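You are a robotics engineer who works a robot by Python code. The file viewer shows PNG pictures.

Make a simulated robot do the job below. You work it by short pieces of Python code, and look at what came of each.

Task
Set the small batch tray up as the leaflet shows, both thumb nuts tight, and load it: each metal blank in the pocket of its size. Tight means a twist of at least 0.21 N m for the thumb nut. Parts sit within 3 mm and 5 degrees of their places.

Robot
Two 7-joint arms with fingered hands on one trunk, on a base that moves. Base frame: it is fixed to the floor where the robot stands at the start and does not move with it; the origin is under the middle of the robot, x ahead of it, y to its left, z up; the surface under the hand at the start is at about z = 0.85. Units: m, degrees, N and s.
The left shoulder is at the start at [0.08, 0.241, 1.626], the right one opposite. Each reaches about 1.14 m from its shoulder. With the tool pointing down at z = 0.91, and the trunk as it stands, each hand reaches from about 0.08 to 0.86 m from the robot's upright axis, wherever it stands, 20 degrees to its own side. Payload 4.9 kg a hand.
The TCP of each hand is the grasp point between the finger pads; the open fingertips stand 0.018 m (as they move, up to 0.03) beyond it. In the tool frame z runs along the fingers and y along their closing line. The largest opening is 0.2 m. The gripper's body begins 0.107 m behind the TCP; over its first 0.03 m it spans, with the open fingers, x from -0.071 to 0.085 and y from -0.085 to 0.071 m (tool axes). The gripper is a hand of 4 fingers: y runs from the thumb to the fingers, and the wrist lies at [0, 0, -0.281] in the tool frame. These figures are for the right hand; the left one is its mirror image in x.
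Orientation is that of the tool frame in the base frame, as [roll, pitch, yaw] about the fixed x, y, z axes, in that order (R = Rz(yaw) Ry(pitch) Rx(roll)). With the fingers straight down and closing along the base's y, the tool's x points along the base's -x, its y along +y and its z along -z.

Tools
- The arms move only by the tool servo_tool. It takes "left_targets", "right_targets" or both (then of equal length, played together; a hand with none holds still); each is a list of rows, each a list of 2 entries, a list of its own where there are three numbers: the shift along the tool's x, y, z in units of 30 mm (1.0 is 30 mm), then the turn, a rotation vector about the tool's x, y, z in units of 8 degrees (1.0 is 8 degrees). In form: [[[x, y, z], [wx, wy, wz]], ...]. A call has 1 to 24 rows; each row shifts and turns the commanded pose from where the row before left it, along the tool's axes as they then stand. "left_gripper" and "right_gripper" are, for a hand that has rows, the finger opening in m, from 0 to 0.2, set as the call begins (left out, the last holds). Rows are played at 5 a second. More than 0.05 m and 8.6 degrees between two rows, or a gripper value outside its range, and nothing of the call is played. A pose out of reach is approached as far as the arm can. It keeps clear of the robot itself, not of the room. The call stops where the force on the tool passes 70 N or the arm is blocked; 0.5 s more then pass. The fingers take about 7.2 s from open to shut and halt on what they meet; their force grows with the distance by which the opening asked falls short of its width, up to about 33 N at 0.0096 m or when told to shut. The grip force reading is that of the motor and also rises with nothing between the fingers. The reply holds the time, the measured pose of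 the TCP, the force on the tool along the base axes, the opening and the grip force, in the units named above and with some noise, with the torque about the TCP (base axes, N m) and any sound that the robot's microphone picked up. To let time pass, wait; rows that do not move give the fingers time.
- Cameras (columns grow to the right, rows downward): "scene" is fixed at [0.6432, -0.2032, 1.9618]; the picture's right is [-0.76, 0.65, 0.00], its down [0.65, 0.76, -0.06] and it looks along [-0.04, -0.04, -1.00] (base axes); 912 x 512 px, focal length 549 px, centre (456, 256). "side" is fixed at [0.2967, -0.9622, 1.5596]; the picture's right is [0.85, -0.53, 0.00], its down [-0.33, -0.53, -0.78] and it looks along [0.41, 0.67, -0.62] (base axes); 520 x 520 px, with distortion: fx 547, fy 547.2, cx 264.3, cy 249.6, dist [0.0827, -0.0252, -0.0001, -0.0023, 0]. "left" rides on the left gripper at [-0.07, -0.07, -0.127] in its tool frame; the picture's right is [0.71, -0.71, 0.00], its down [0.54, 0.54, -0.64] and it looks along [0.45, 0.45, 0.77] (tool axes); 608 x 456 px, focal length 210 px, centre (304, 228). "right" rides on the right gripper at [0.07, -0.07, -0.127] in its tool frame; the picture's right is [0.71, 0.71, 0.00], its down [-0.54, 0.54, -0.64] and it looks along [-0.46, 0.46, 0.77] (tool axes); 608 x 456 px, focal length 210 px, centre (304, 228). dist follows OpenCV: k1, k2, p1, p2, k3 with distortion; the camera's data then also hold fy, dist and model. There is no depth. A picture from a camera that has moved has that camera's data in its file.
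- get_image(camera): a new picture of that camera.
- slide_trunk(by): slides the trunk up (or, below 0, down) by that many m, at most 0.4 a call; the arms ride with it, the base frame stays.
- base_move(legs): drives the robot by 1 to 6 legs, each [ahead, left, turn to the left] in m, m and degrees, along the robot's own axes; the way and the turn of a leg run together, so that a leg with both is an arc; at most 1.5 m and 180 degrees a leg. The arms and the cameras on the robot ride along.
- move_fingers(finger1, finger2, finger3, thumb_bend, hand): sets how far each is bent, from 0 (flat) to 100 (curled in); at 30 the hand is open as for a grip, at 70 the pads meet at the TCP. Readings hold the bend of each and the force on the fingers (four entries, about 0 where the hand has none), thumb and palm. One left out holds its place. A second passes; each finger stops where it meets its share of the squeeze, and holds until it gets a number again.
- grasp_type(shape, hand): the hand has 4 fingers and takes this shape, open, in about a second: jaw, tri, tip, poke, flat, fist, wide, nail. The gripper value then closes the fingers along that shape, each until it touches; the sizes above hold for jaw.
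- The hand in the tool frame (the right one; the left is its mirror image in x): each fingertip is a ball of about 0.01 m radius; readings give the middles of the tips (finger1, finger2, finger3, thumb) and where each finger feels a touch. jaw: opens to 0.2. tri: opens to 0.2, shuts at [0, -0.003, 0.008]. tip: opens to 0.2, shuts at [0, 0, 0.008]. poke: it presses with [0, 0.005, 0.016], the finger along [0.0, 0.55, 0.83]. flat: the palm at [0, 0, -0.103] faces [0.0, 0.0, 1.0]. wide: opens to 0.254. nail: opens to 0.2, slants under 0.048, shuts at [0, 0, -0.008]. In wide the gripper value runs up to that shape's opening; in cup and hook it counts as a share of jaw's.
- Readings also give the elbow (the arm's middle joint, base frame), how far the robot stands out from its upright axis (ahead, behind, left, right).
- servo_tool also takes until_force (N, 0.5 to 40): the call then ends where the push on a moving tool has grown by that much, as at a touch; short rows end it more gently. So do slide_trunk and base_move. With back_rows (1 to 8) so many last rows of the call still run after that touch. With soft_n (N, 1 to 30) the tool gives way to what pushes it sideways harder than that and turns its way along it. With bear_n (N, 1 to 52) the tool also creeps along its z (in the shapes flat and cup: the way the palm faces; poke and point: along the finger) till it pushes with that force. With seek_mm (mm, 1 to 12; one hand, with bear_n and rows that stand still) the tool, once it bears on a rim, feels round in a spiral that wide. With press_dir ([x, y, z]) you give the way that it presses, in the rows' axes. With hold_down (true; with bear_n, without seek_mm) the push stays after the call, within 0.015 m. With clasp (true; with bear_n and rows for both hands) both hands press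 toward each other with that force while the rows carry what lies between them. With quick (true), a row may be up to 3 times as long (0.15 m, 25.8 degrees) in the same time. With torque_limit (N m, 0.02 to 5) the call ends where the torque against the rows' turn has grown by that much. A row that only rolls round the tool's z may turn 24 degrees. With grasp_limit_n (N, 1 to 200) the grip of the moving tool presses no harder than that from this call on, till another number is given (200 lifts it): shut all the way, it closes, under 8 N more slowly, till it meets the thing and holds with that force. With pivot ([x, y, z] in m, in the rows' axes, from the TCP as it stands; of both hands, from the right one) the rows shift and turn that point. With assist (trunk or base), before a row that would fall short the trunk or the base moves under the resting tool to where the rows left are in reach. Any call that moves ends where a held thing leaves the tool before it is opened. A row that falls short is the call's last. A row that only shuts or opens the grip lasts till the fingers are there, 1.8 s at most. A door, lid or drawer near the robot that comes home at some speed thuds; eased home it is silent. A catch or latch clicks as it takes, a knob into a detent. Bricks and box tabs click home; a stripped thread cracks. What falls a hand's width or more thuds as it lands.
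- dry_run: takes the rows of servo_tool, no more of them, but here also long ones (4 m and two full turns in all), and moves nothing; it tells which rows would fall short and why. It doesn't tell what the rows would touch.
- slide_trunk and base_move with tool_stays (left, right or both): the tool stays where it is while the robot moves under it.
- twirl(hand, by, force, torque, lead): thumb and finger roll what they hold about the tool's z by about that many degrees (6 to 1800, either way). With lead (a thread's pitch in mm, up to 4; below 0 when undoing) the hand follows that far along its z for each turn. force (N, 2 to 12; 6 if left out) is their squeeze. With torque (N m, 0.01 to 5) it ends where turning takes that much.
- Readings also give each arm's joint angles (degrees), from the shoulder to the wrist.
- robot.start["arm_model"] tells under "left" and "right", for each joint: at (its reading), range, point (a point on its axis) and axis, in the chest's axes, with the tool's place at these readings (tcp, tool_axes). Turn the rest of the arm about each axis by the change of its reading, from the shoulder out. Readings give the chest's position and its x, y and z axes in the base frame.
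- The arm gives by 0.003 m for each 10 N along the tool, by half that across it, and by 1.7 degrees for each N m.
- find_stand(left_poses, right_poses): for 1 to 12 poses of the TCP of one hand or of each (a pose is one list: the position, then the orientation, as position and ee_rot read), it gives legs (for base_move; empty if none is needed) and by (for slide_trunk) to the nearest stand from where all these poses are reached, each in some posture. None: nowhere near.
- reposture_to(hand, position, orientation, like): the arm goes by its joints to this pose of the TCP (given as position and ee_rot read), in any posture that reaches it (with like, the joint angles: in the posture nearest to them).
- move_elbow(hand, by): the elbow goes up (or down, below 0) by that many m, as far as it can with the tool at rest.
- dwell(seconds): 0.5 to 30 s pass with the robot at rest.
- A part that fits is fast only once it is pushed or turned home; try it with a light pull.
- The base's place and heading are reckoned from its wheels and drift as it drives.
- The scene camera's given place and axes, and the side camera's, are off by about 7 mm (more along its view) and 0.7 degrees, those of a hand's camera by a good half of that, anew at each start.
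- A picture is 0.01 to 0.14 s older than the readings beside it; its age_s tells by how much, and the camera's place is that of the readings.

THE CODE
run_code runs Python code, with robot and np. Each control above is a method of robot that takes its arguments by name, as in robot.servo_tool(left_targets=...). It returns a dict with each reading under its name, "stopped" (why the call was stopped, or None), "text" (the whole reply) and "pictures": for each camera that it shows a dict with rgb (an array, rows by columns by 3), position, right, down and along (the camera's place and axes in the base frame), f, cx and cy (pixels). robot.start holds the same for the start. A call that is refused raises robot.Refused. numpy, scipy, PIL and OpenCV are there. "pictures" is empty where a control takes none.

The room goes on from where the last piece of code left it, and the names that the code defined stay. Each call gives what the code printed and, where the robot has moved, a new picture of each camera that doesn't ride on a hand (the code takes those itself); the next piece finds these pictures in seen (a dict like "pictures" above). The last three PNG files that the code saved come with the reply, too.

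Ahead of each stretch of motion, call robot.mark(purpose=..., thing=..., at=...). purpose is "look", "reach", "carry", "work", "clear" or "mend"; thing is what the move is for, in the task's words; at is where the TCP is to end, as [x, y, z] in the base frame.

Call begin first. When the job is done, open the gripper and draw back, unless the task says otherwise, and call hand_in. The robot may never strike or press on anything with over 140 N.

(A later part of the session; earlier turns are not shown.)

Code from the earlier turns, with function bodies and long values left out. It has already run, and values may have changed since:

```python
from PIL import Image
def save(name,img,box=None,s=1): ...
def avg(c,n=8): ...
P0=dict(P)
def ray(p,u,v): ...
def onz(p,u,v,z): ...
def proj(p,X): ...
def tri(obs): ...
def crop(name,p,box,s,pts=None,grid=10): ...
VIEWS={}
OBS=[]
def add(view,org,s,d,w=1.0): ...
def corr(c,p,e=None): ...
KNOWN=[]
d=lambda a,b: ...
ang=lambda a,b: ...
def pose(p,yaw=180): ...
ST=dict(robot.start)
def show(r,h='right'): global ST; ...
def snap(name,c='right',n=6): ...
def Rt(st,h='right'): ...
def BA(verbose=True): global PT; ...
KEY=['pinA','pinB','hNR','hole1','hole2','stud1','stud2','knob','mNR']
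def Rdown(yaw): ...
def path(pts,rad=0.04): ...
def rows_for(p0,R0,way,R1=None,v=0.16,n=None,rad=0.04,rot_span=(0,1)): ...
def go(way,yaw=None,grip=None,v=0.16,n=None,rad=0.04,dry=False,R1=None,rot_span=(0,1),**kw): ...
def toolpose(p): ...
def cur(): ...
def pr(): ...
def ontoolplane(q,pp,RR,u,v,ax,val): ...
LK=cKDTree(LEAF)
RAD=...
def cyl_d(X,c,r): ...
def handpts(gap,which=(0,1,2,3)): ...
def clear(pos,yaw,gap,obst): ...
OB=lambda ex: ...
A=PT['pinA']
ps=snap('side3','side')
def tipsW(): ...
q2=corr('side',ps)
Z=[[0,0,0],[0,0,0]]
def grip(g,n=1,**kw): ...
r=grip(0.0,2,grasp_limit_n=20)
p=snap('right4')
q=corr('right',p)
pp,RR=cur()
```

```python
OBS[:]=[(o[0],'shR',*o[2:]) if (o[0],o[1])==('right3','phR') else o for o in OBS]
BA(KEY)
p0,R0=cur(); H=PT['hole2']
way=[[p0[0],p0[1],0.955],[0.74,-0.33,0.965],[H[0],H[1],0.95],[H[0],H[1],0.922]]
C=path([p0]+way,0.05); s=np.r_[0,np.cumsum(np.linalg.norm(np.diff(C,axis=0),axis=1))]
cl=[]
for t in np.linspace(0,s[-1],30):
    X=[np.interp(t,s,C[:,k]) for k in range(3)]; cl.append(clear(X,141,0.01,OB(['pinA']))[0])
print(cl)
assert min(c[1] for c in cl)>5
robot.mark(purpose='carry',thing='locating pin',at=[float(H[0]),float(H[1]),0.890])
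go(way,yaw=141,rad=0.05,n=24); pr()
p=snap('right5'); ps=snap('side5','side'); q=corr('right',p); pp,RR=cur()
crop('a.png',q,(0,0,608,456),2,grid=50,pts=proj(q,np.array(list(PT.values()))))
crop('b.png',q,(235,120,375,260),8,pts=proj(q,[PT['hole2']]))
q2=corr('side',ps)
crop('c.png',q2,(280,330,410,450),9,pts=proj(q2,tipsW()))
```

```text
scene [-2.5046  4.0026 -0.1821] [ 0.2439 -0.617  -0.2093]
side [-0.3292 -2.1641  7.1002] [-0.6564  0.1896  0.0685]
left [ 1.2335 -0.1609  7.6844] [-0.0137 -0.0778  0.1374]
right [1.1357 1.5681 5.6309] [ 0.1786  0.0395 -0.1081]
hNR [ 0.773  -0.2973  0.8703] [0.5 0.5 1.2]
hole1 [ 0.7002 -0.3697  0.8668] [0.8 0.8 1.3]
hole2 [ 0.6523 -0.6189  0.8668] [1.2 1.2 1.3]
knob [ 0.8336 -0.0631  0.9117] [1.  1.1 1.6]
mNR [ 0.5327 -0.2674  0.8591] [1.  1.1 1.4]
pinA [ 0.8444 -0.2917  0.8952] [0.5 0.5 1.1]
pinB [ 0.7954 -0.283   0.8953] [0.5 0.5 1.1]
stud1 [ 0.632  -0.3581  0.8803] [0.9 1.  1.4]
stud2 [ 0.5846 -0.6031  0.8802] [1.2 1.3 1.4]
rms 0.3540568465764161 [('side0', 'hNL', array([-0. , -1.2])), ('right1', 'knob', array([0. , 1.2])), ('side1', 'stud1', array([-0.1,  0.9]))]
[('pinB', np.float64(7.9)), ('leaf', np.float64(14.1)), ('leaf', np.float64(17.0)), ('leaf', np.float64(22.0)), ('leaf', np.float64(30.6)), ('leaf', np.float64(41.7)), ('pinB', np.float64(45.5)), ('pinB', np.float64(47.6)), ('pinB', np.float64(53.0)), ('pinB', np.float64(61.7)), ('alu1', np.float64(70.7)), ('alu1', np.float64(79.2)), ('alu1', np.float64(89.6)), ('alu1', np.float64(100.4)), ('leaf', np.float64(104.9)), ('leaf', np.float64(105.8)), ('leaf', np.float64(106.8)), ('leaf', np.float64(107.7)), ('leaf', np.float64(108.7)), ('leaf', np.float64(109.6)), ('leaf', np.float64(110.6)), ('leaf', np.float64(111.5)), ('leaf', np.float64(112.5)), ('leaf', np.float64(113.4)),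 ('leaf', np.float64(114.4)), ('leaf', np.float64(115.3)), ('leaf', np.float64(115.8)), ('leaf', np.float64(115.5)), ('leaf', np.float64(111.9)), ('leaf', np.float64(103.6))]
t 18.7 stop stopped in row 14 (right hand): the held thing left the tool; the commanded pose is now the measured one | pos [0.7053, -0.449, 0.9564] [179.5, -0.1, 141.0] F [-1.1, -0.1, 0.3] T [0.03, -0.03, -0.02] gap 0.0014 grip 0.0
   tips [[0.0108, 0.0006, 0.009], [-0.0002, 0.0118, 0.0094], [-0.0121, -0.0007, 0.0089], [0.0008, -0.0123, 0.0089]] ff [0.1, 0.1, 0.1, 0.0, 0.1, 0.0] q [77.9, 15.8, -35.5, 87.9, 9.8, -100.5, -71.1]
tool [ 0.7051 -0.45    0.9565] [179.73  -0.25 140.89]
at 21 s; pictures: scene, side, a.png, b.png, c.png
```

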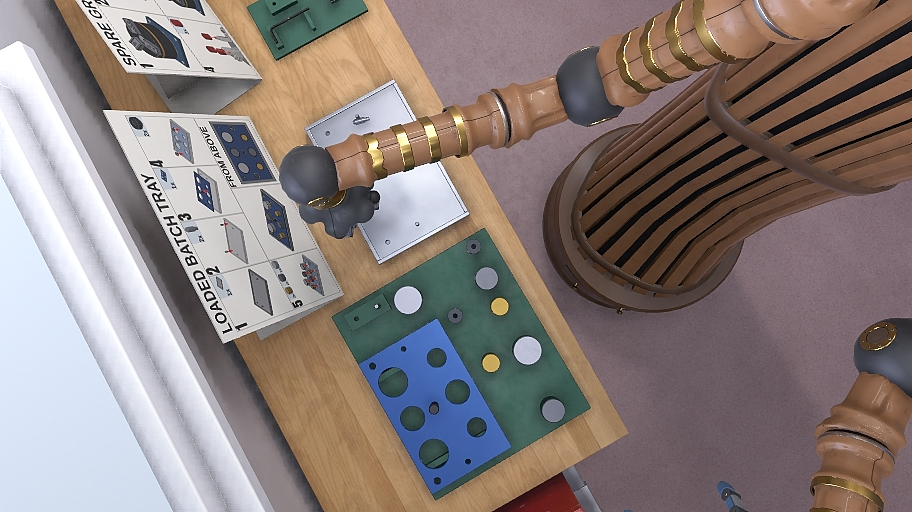

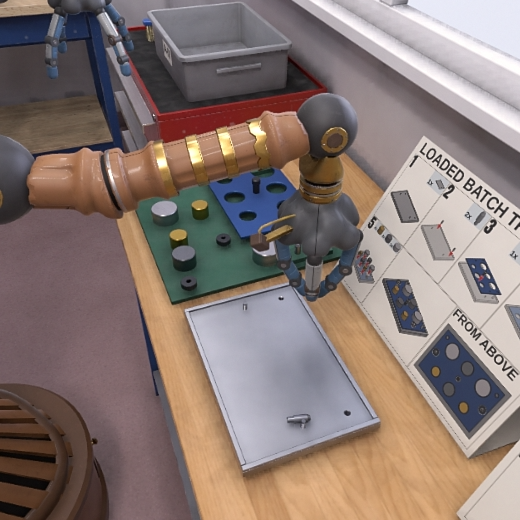

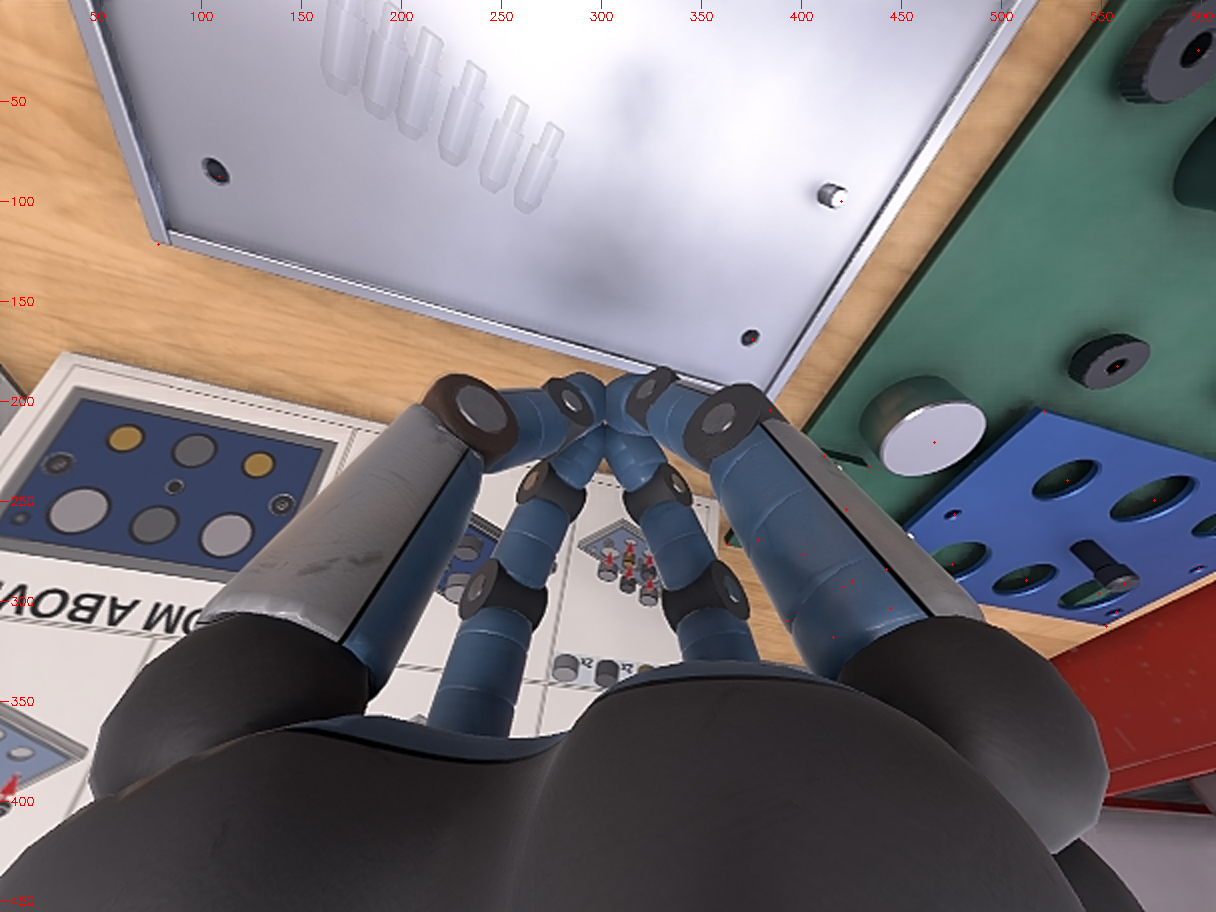

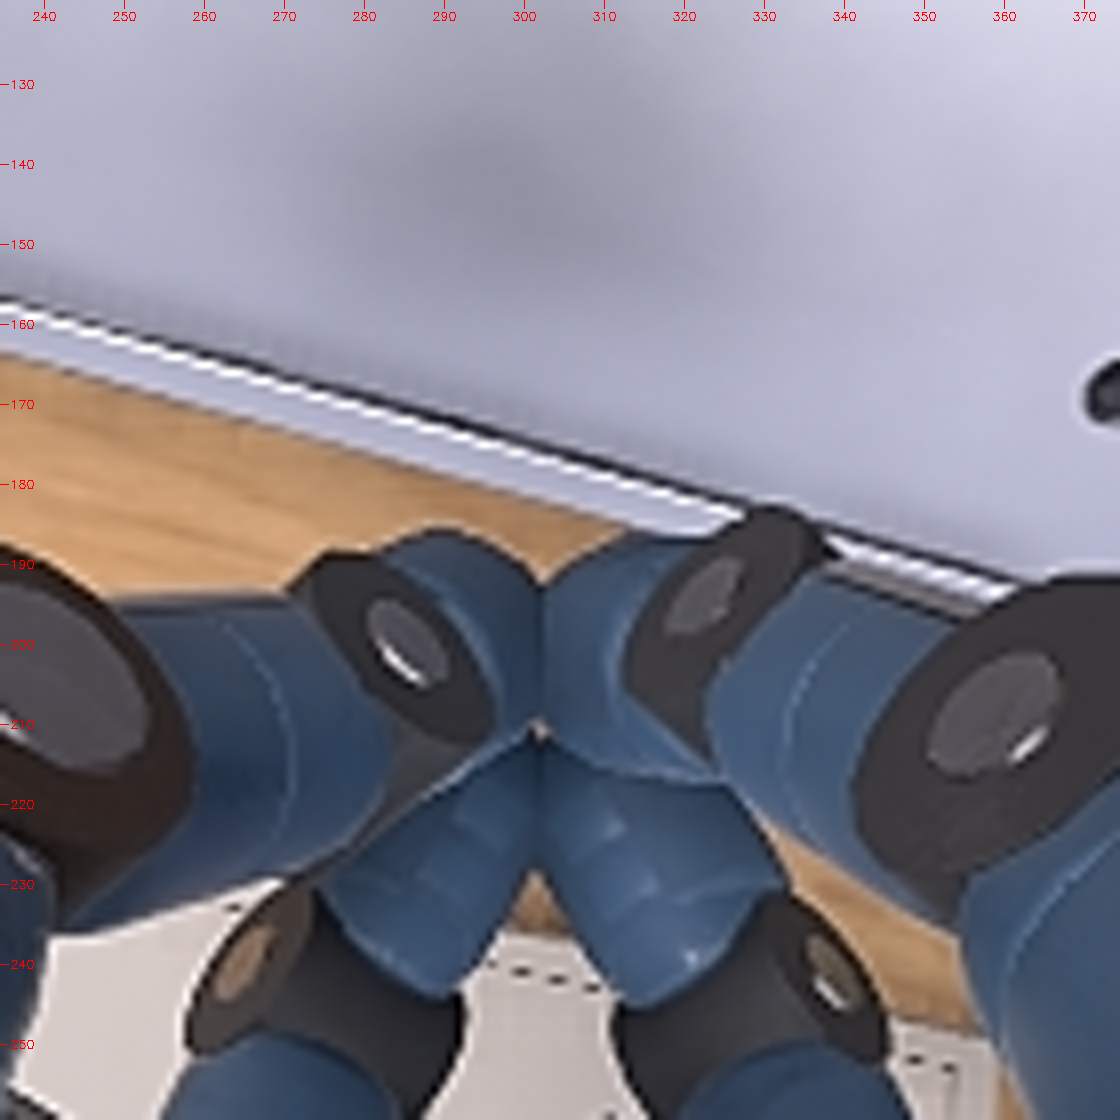

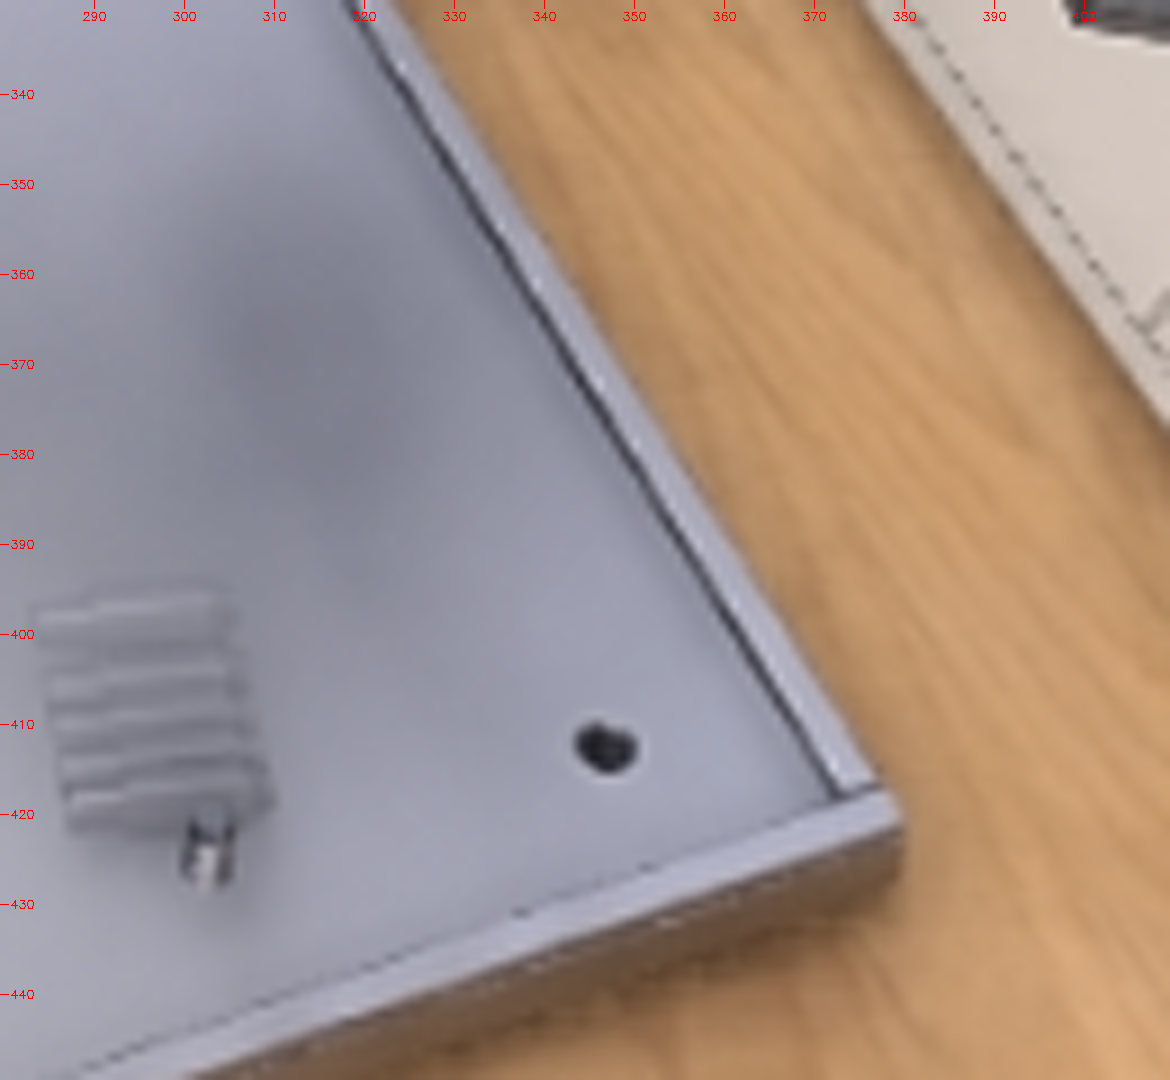

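```python
print(ST['text'])
p=snap('right6'); ps=snap('side6','side'); pc=snap('scene6','scene')
q=corr('right',p)
crop('a.png',q,(0,0,608,456),2,grid=50)
crop('b.png',corr('side',ps),(270,390,360,450),13)
crop('c.png',corr('scene',pc),(320,95,390,150),16)
```

```text
time_s: 18.7
left_position: [0.6348, 0.3424, 1.0939]
left_ee_rot: [179.9, -0.1, -158.5]
left_ft_force: [-0.1, -0.6, 0.1]
left_ft_torque: [0.03, 0.0, 0.02]
left_finger_gap: 0.1999
left_grasp_force: 0.0
left_shape: jaw
left_bend: [30.0, 30.0, 30.0, 30.0]
left_finger forces: [0.0, 0.0, 0.1, 0.0, 0.0, 0.1]
left_fingertips: [[-0.1102, 0.0002, 0.008], [0.0, 0.1099, 0.0075], [0.1097, -0.0004, 0.0078], [0.0001, -0.1101, 0.0082]]
left_joint angles: [-29.3, 24.5, 20.9, 92.9, -9.4, -115.5, 96.0]
left_elbow: [0.252, 0.2459, 1.2358]
right_position: [0.7053, -0.449, 0.9564]
right_ee_rot: [179.5, -0.1, 141.0]
right_ft_force: [-1.1, -0.1, 0.3]
right_ft_torque: [0.03, -0.03, -0.02]
right_finger_gap: 0.0014
right_grasp_force: 0.0
right_shape: jaw
right_bend: [69.0, 69.0, 69.0, 69.0]
right_finger forces: [0.1, 0.1, 0.1, 0.0, 0.1, 0.0]
right_fingertips: [[0.0108, 0.0006, 0.009], [-0.0002, 0.0118, 0.0094], [-0.0121, -0.0007, 0.0089], [0.0008, -0.0123, 0.0089]]
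right_joint angles: [77.9, 15.8, -35.5, 87.9, 9.8, -100.5, -71.1]
right_elbow: [0.3128, -0.3047, 1.203]
right joints allow a turn about the tool's z of: [250.0, -150.0]
trunk travel left (down, up): [-0.643, 0.197]
robot x, y, heading: [0.046, 0.0071, 21.5]
stands out: [0.791, 0.3, 0.344, 0.737]
chest position: [0.0516, 0.007, 1.6264]
chest axes: [[0.9307, 0.3659, -0.0031], [-0.3659, 0.9307, 0.0023], [0.0037, -0.001, 1.0]]
heard: thud
stopped in row 14 (right hand): the held thing left the tool; the commanded pose is now the measured one
at 21 s; pictures: a.png, b.png, c.png
```

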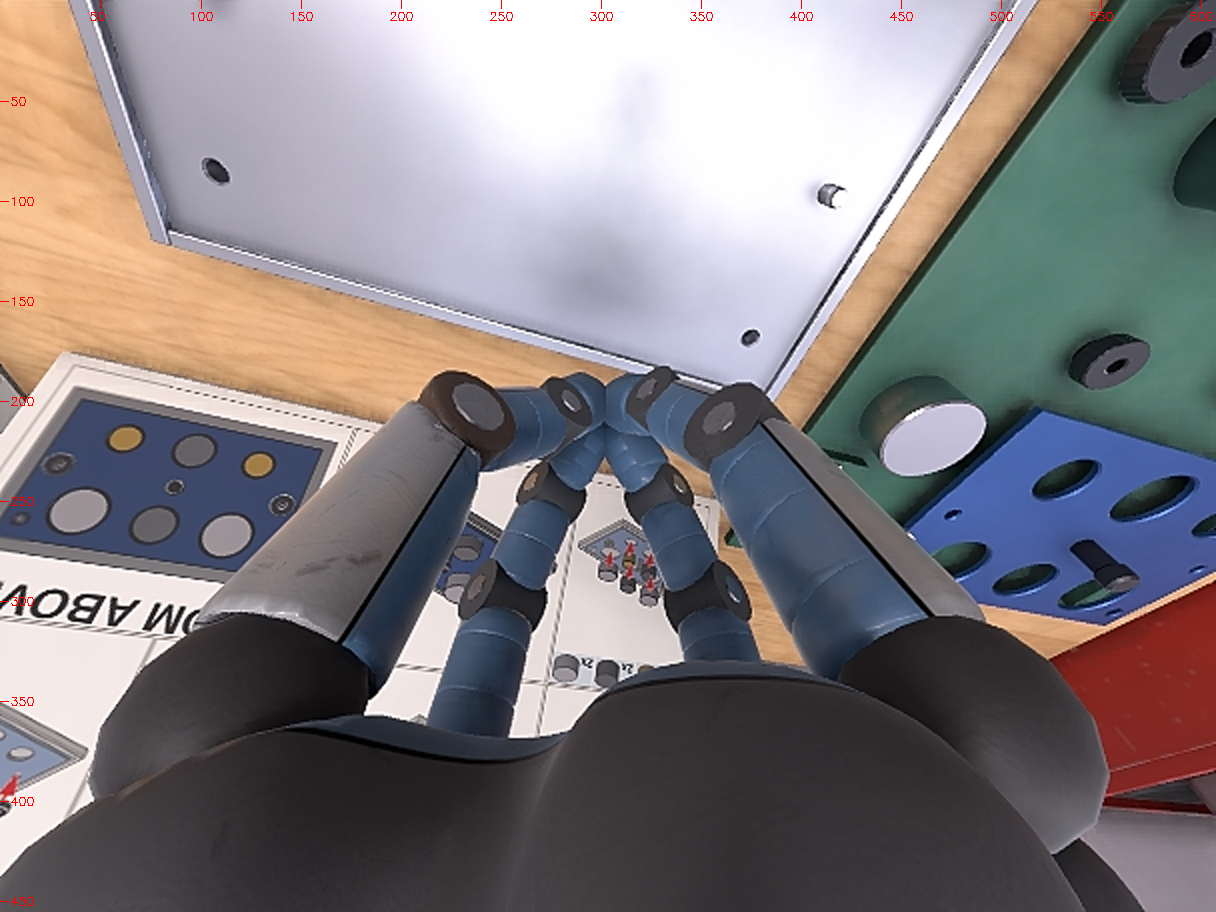

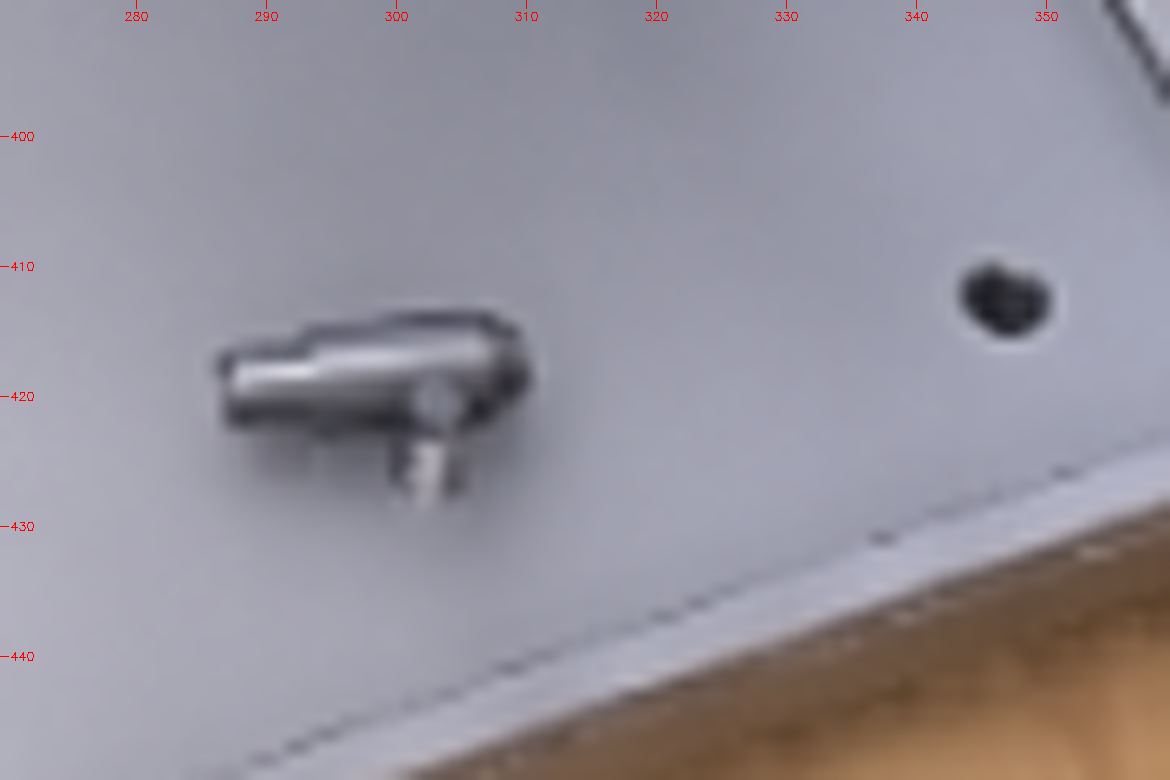

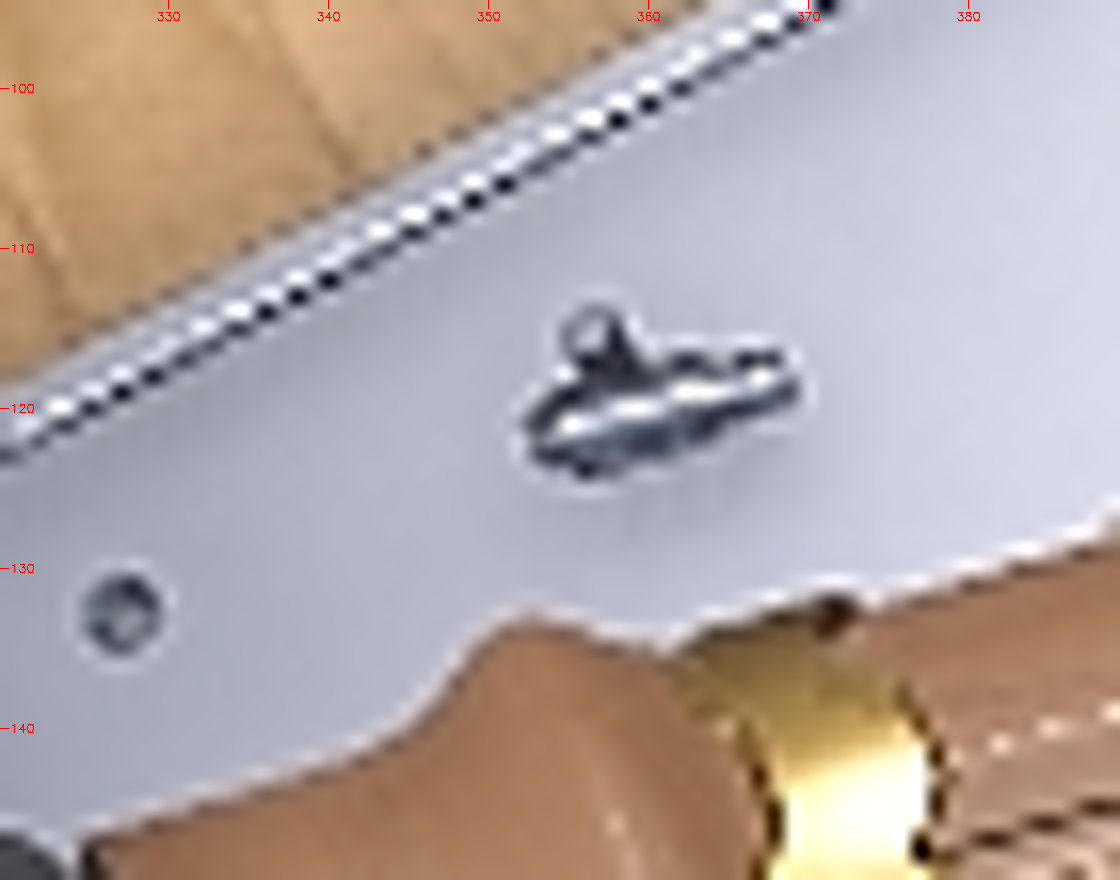

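```python
q=corr('right',VIEWS['right6'][1])
a=VIEWS['right5'][1]['rgb'].astype(float); b=q['rgb'].astype(float)
g=dict(q); g['rgb']=np.clip(b+5*(a-b),0,255).astype(np.uint8)
crop('a.png',g,(200,20,300,115),11)
im1=crop(None,q,(65,65,135,135),8); im2=crop(None,q,(350,140,420,210),8); im3=crop(None,q,(380,62,450,132),8); im4=crop(None,q,(510,150,580,220),8)
Image.fromarray(np.vstack([np.hstack([im1,im2]),np.hstack([im3,im4])])).save('b.png')
S=corr('scene',P0['scene']); D=corr('side',P0['side'])
e1=tri([(S,369,117.8),(D,286.3,419.3)]); e2=tri([(S,352.5,121.8),(D,310,417.3)]); print(e1,e2,np.linalg.norm(e1[0]-e2[0]))
crop('c.png',q,(420,0,608,330),4)
```

```text
(array([ 0.5683, -0.5856,  0.8733]), [0.00015131879778597167, 0.0001513187977859498]) (array([ 0.599 , -0.6008,  0.8734]), [9.449344762856554e-05, 9.44934476286464e-05]) 0.034209943594538765
at 21 s; pictures: a.png, b.png, c.png
```

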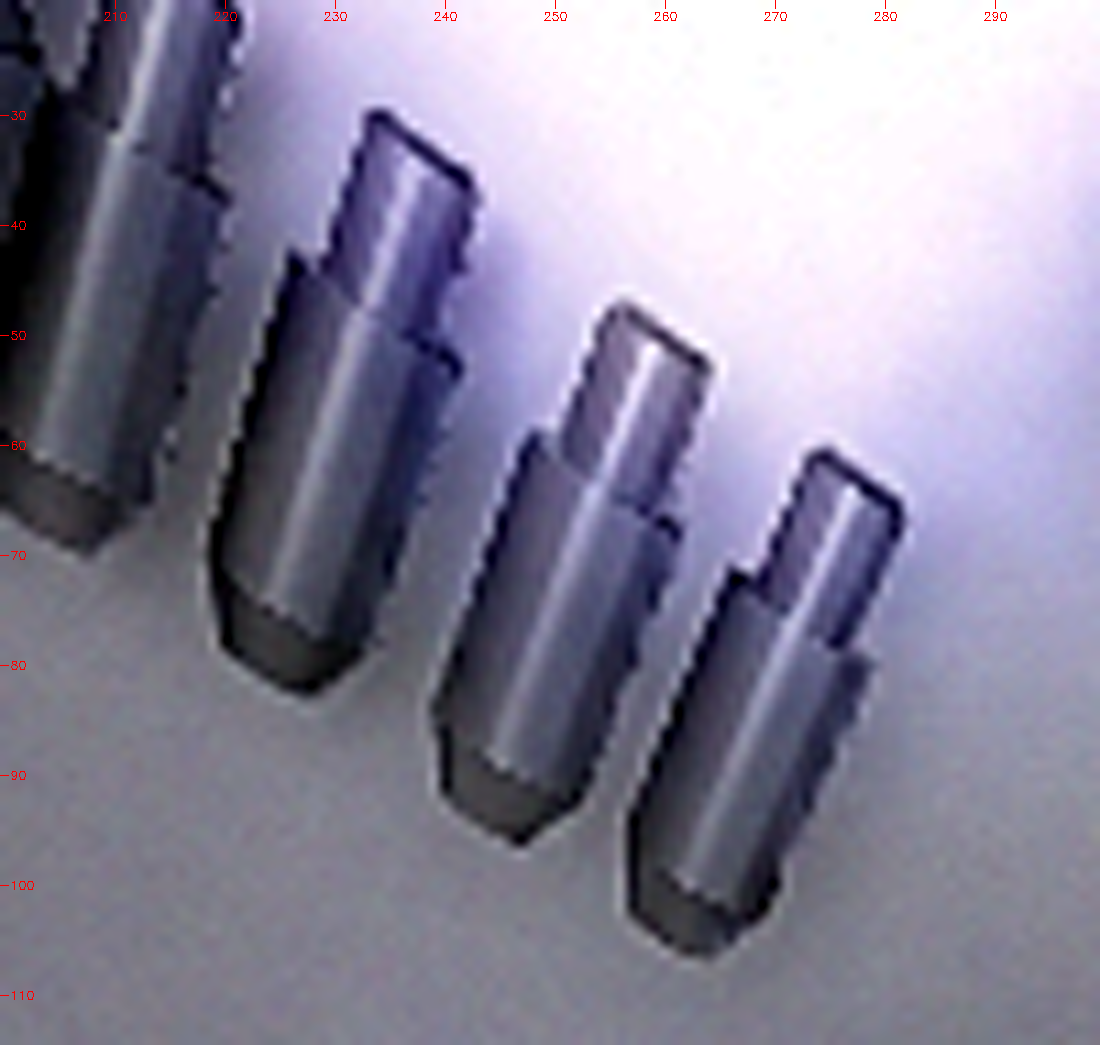

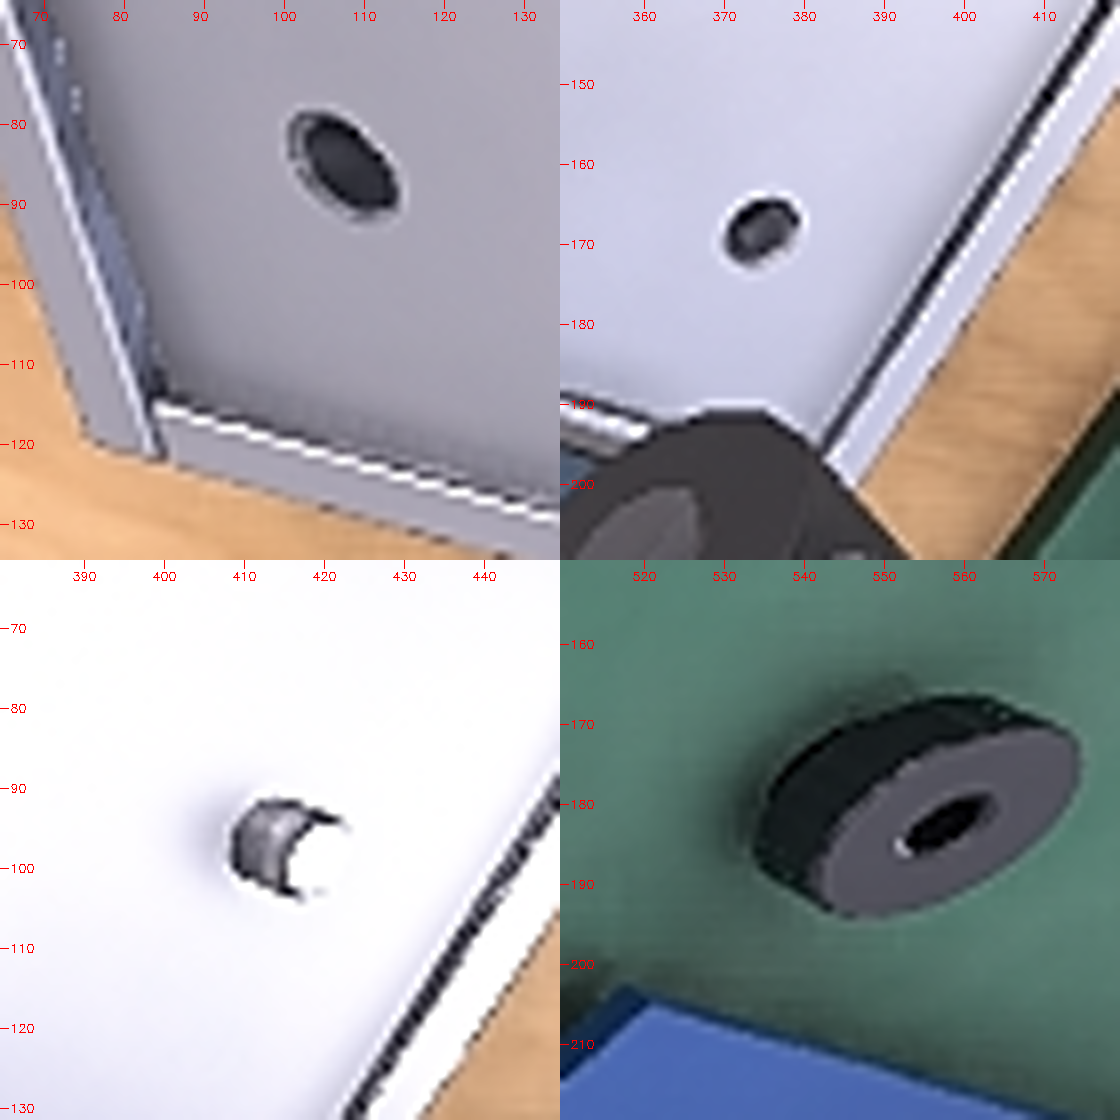

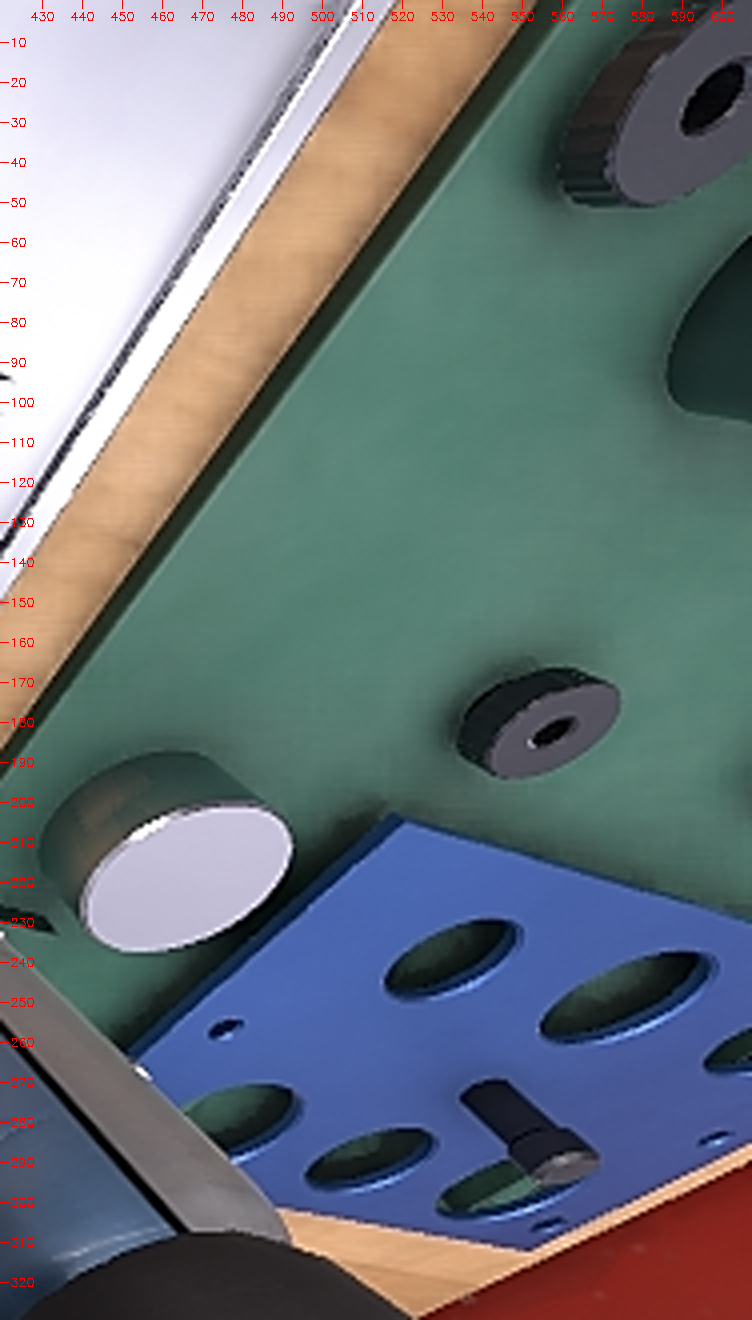

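```python
add('right6',(65,65),8,dict(hole2=(343,166),tFR=(86,443)))
add('right6',(350,140),8,dict(hole1=(764-560,234)))
add('right6',(380,62),8,dict(stud1=(318,857-560)),0.6)
add('right6',(510,150),8,dict(nut2=(946-560,826-560),pNR=(652-560,1001-560)))
add('right6',(420,0),4,dict(nut1=(713,99),alu1=(186,882),shR=(227,1029),sR=(453,960),mN=(628,999),mF=(371,1160),knob=(567,1167),pFL=(531,1250),shL=(716,1139),phL=(548,1227)),0.6)
BA(KEY)
B=PT['pinB']
for yaw in [194,196,197,198,200]: print('B',yaw,clear(np.r_[B[:2],0.888],yaw,0.024,OB(['pinB','pinA'])))
```

```text
scene [-2.8051  4.1559 -3.3594] [ 0.2987 -0.5783 -0.273 ]
side [ 0.049  -1.2601  3.7256] [-0.6248  0.1513  0.0268]
left [1.3062 0.3985 7.4746] [-0.0385 -0.0602  0.1318]
right [0.9104 1.6685 5.2085] [ 0.2194  0.1499 -0.1888]
hNR [ 0.7727 -0.2975  0.8703] [0.4 0.5 1.2]
hole1 [ 0.6998 -0.3703  0.8666] [0.5 0.6 1.2]
hole2 [ 0.6515 -0.6203  0.8665] [0.8 0.8 1.2]
knob [ 0.8331 -0.0628  0.9121] [0.8 1.  1.3]
mNR [ 0.5316 -0.268   0.8589] [0.7 0.7 1.3]
pinA [ 0.8442 -0.2918  0.8952] [0.5 0.5 1.1]
pinB [ 0.7951 -0.2833  0.8952] [0.4 0.5 1.1]
stud1 [ 0.6311 -0.3591  0.8802] [0.6 0.7 1.3]
stud2 [ 0.5839 -0.6047  0.88  ] [0.9 0.9 1.3]
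rms 0.36367038101254945 [('side0', 'hNL', array([-0. , -1.2])), ('right1', 'knob', array([0. , 1.4])), ('side1', 'stud1', array([-0. ,  1.1])), ('right3', 'pFR', array([-0.8, -0.5]))]
B 194 [('alu1', np.float64(2.8)), ('leaf', np.float64(37.9)), ('nut2', np.float64(91.2))]
B 196 [('alu1', np.float64(4.0)), ('leaf', np.float64(37.0)), ('nut2', np.float64(90.0))]
B 197 [('alu1', np.float64(4.6)), ('leaf', np.float64(36.5)), ('nut2', np.float64(89.5))]
B 198 [('alu1', np.float64(4.1)), ('leaf', np.float64(36.1)), ('nut2', np.float64(88.9))]
B 200 [('alu1', np.float64(2.8)), ('leaf', np.float64(35.4)), ('nut2', np.float64(87.9))]
at 21 s; pictures: none, as the robot has not moved
```

```python
robot.mark(purpose='reach',thing='second locating pin',at=[float(B[0]),float(B[1]),0.889])
go([[B[0],B[1],0.955],[B[0],B[1],0.894]],yaw=197,grip=0.025,rot_span=(0,0.75),rad=0.03,v=0.12); pr()
def look(name,box=(235,140,375,280),s=8,pts=None,f='b.png',n=4):
    p=snap(name,n=n); q=corr('right',p)
    crop(f,q,box,s,pts=None if pts is None else proj(q,np.array(pts)),grid=10 if s>3 else 50); return q
pp,RR=cur()
q=look('right7',pts=np.r_[tipsW(),[B],[[pp[0],pp[1],B[2]]]])
```

```text
t 24.1 stop None | pos [0.7924, -0.283, 0.8943] [-179.9, 0.2, -162.9] F [0.1, 0.6, -0.3] T [0.04, -0.01, -0.04] gap 0.025 grip 0.0
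   tips [[0.0231, -0.0015, 0.0076], [0.0007, 0.0228, 0.008], [-0.0234, -0.0001, 0.008], [0.0002, -0.022, 0.0082]] ff [0.1, 0.0, 0.1, 0.1, 0.1, 0.0] q [64.0, 22.7, -48.8, 73.8, 16.7, -88.8, -103.3]
tool [ 0.7946 -0.2817  0.8944] [-179.78    0.19 -162.93]
at 24 s; pictures: scene, side, b.png
```

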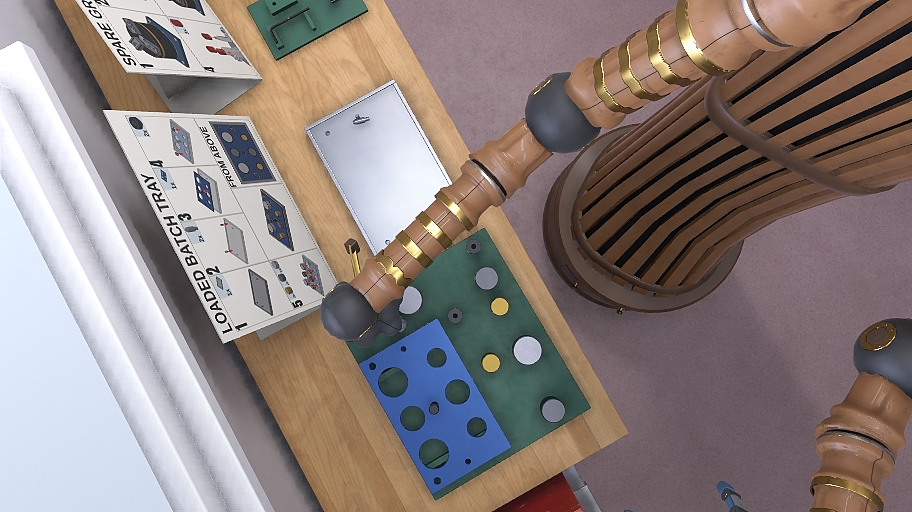

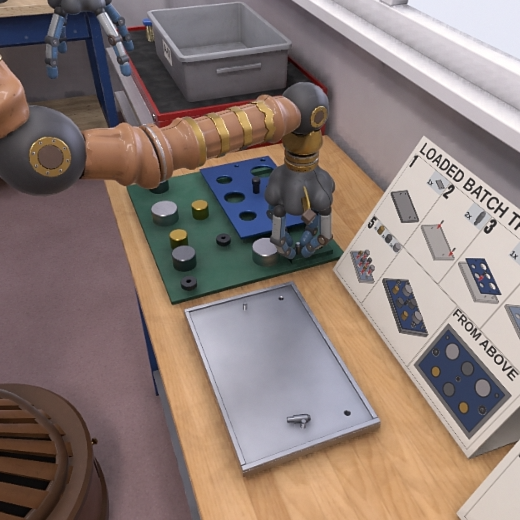

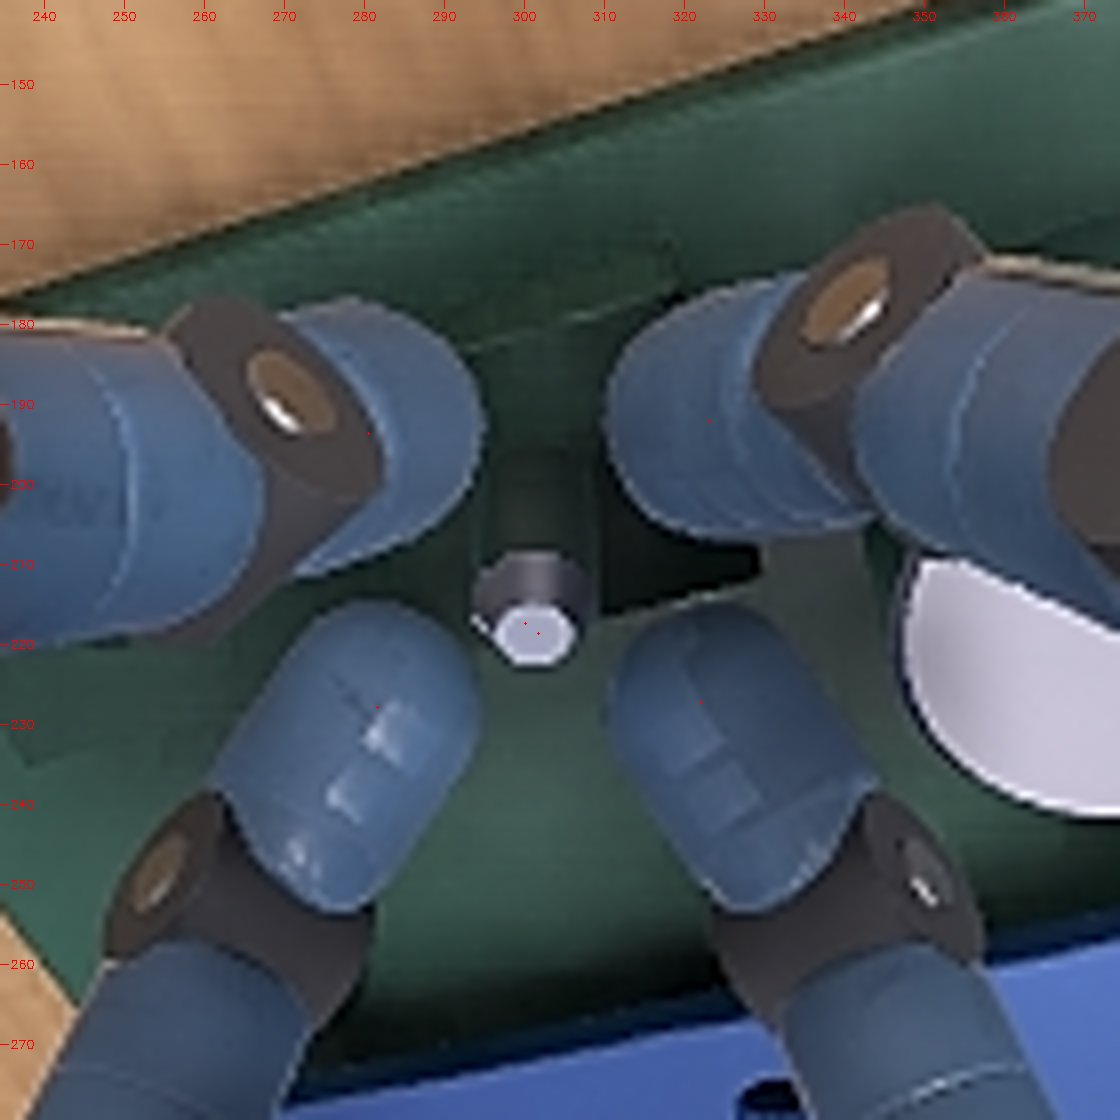

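```python
def down(step,n,**kw):
    R=cur()[1]; d=(R.T@np.array([0,0,-step])/0.03).tolist()
    return show(robot.servo_tool(right_targets=[[d,[0,0,0]]]*n,**kw))
r=down(0.0008,11,until_force=2.5); pr(); print(r.get('right_touch'))
q=look('right8',pts=np.r_[tipsW(),[B]])
```

```text
t 26.0 stop stopped in row 7 (right hand): the force on the tool changed by as much as was asked; the commanded pose now lies on the row's line, as far along as the tool got | pos [0.7935, -0.2824, 0.8904] [-179.8, 0.3, -162.9] F [-0.1, 0.4, 2.2] T [0.01, 0.01, 0.0] gap 0.0243 grip 0.1
   tips [[0.0233, 0.0002, 0.0082], [-0.0004, 0.0213, 0.0086], [-0.0234, -0.0001, 0.008], [0.0002, -0.022, 0.0082]] ff [0.4, 0.4, 0.7, 0.1, 0.0, 0.1] q [63.7, 22.8, -48.7, 73.2, 16.8, -88.2, -103.3]
tool [ 0.7941 -0.2818  0.8904] [-179.8     0.24 -162.99]
[[0.0212, 0.0006, 0.0205], [0.0042, 0.0198, 0.0194], [-0.0212, 0.0043, 0.0202], None]
at 26 s; pictures: scene, side, b.png
```

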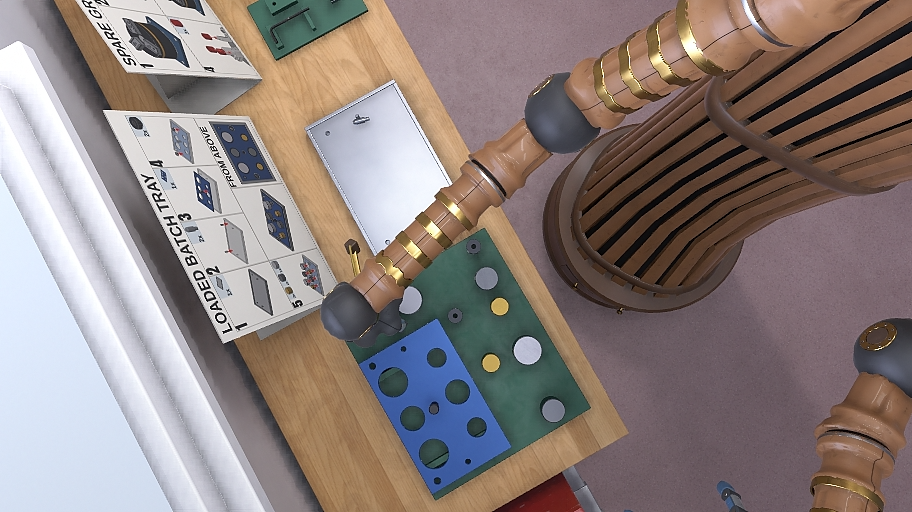

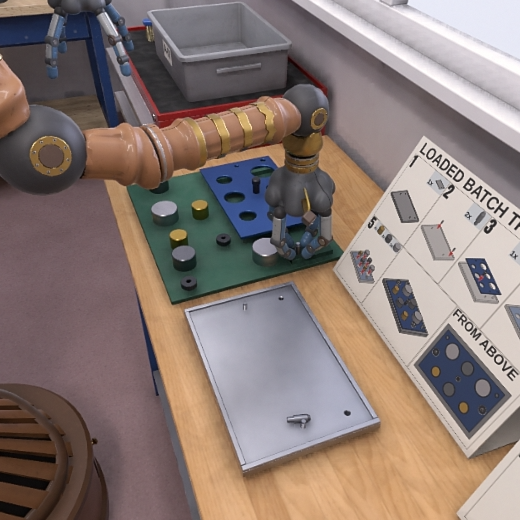

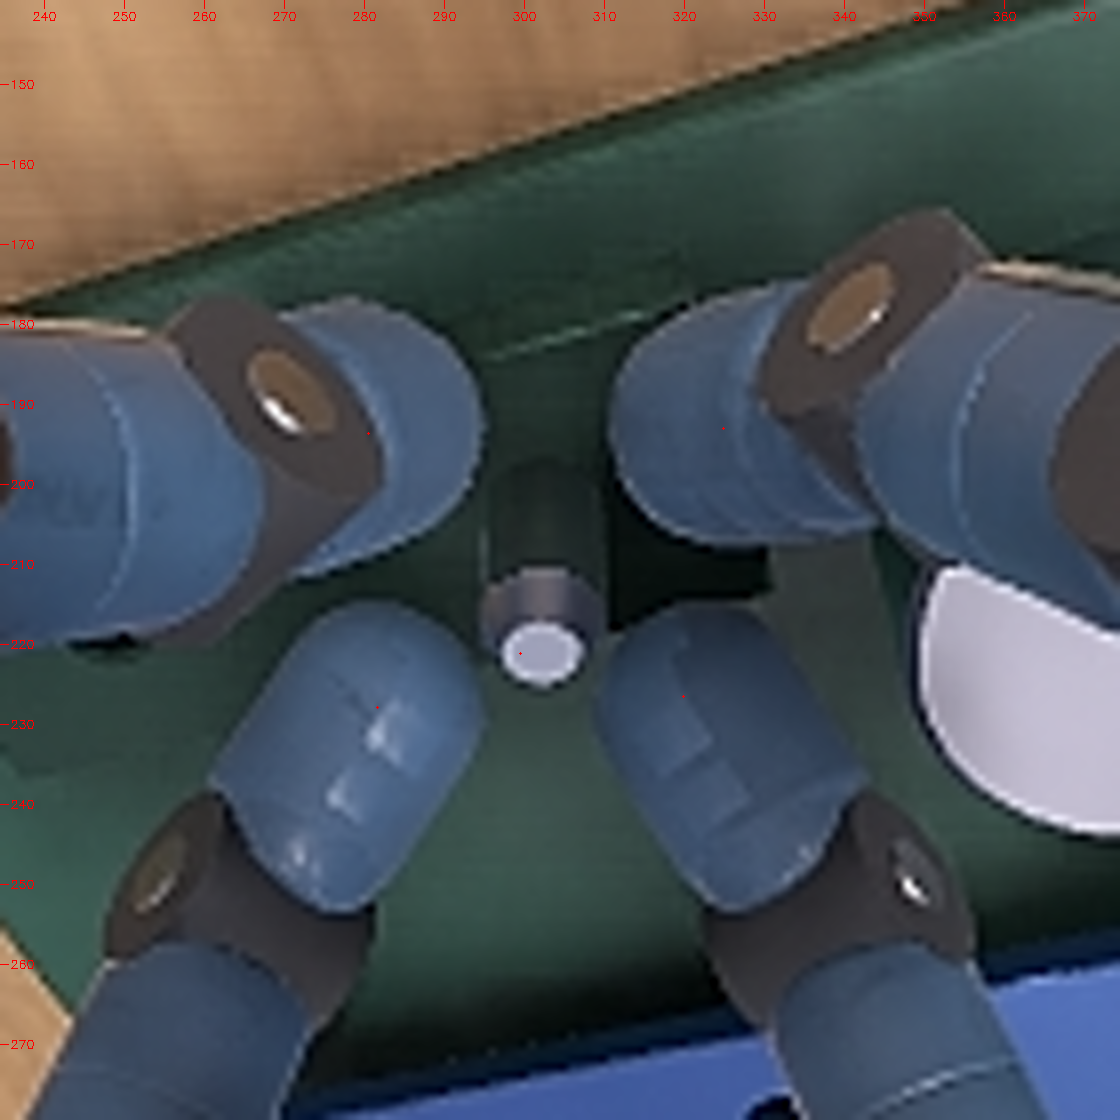

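```python
KNOWN.append(('hNR',2,0.8703,0.0006))
r=show(robot.servo_tool(right_targets=[[[0,0,-0.001/0.03],[0,0,0]],Z,Z],right_gripper=0.0,grasp_limit_n=7)); pr(); print(r.get('right_touch'),r.get('right_mean force'))
def small(name,box=(262,170,342,250),s=7):
    p=snap(name,n=2); return crop(None,p,box,s)
i1=small('right9')
Image.fromarray(i1).save('b.png')
```

```text
t 27.5 stop None | pos [0.7934, -0.2811, 0.8912] [-179.8, 0.3, -162.9] F [-0.6, 0.1, 0.1] T [-0.02, 0.01, -0.02] gap 0.0064 grip 7.5
   tips [[0.0128, 0.0003, 0.0084], [-0.0001, 0.0134, 0.0082], [-0.0135, 0.0001, 0.0082], [0.0007, -0.0122, 0.0082]] ff [6.6, 7.1, 6.0, 0.0, 7.6, 0.1] q [63.7, 22.7, -48.7, 73.4, 16.7, -88.3, -103.2]
tool [ 0.7938 -0.282   0.8906] [-179.77    0.18 -162.91]
[[0.0065, 0.0014, 0.0076], [-0.001, 0.0059, 0.0076], [-0.0063, -0.001, 0.0086], [0.0001, -0.0056, 0.0082]] [-0.24, -0.75, -0.5]
at 28 s; pictures: scene, side, b.png
```

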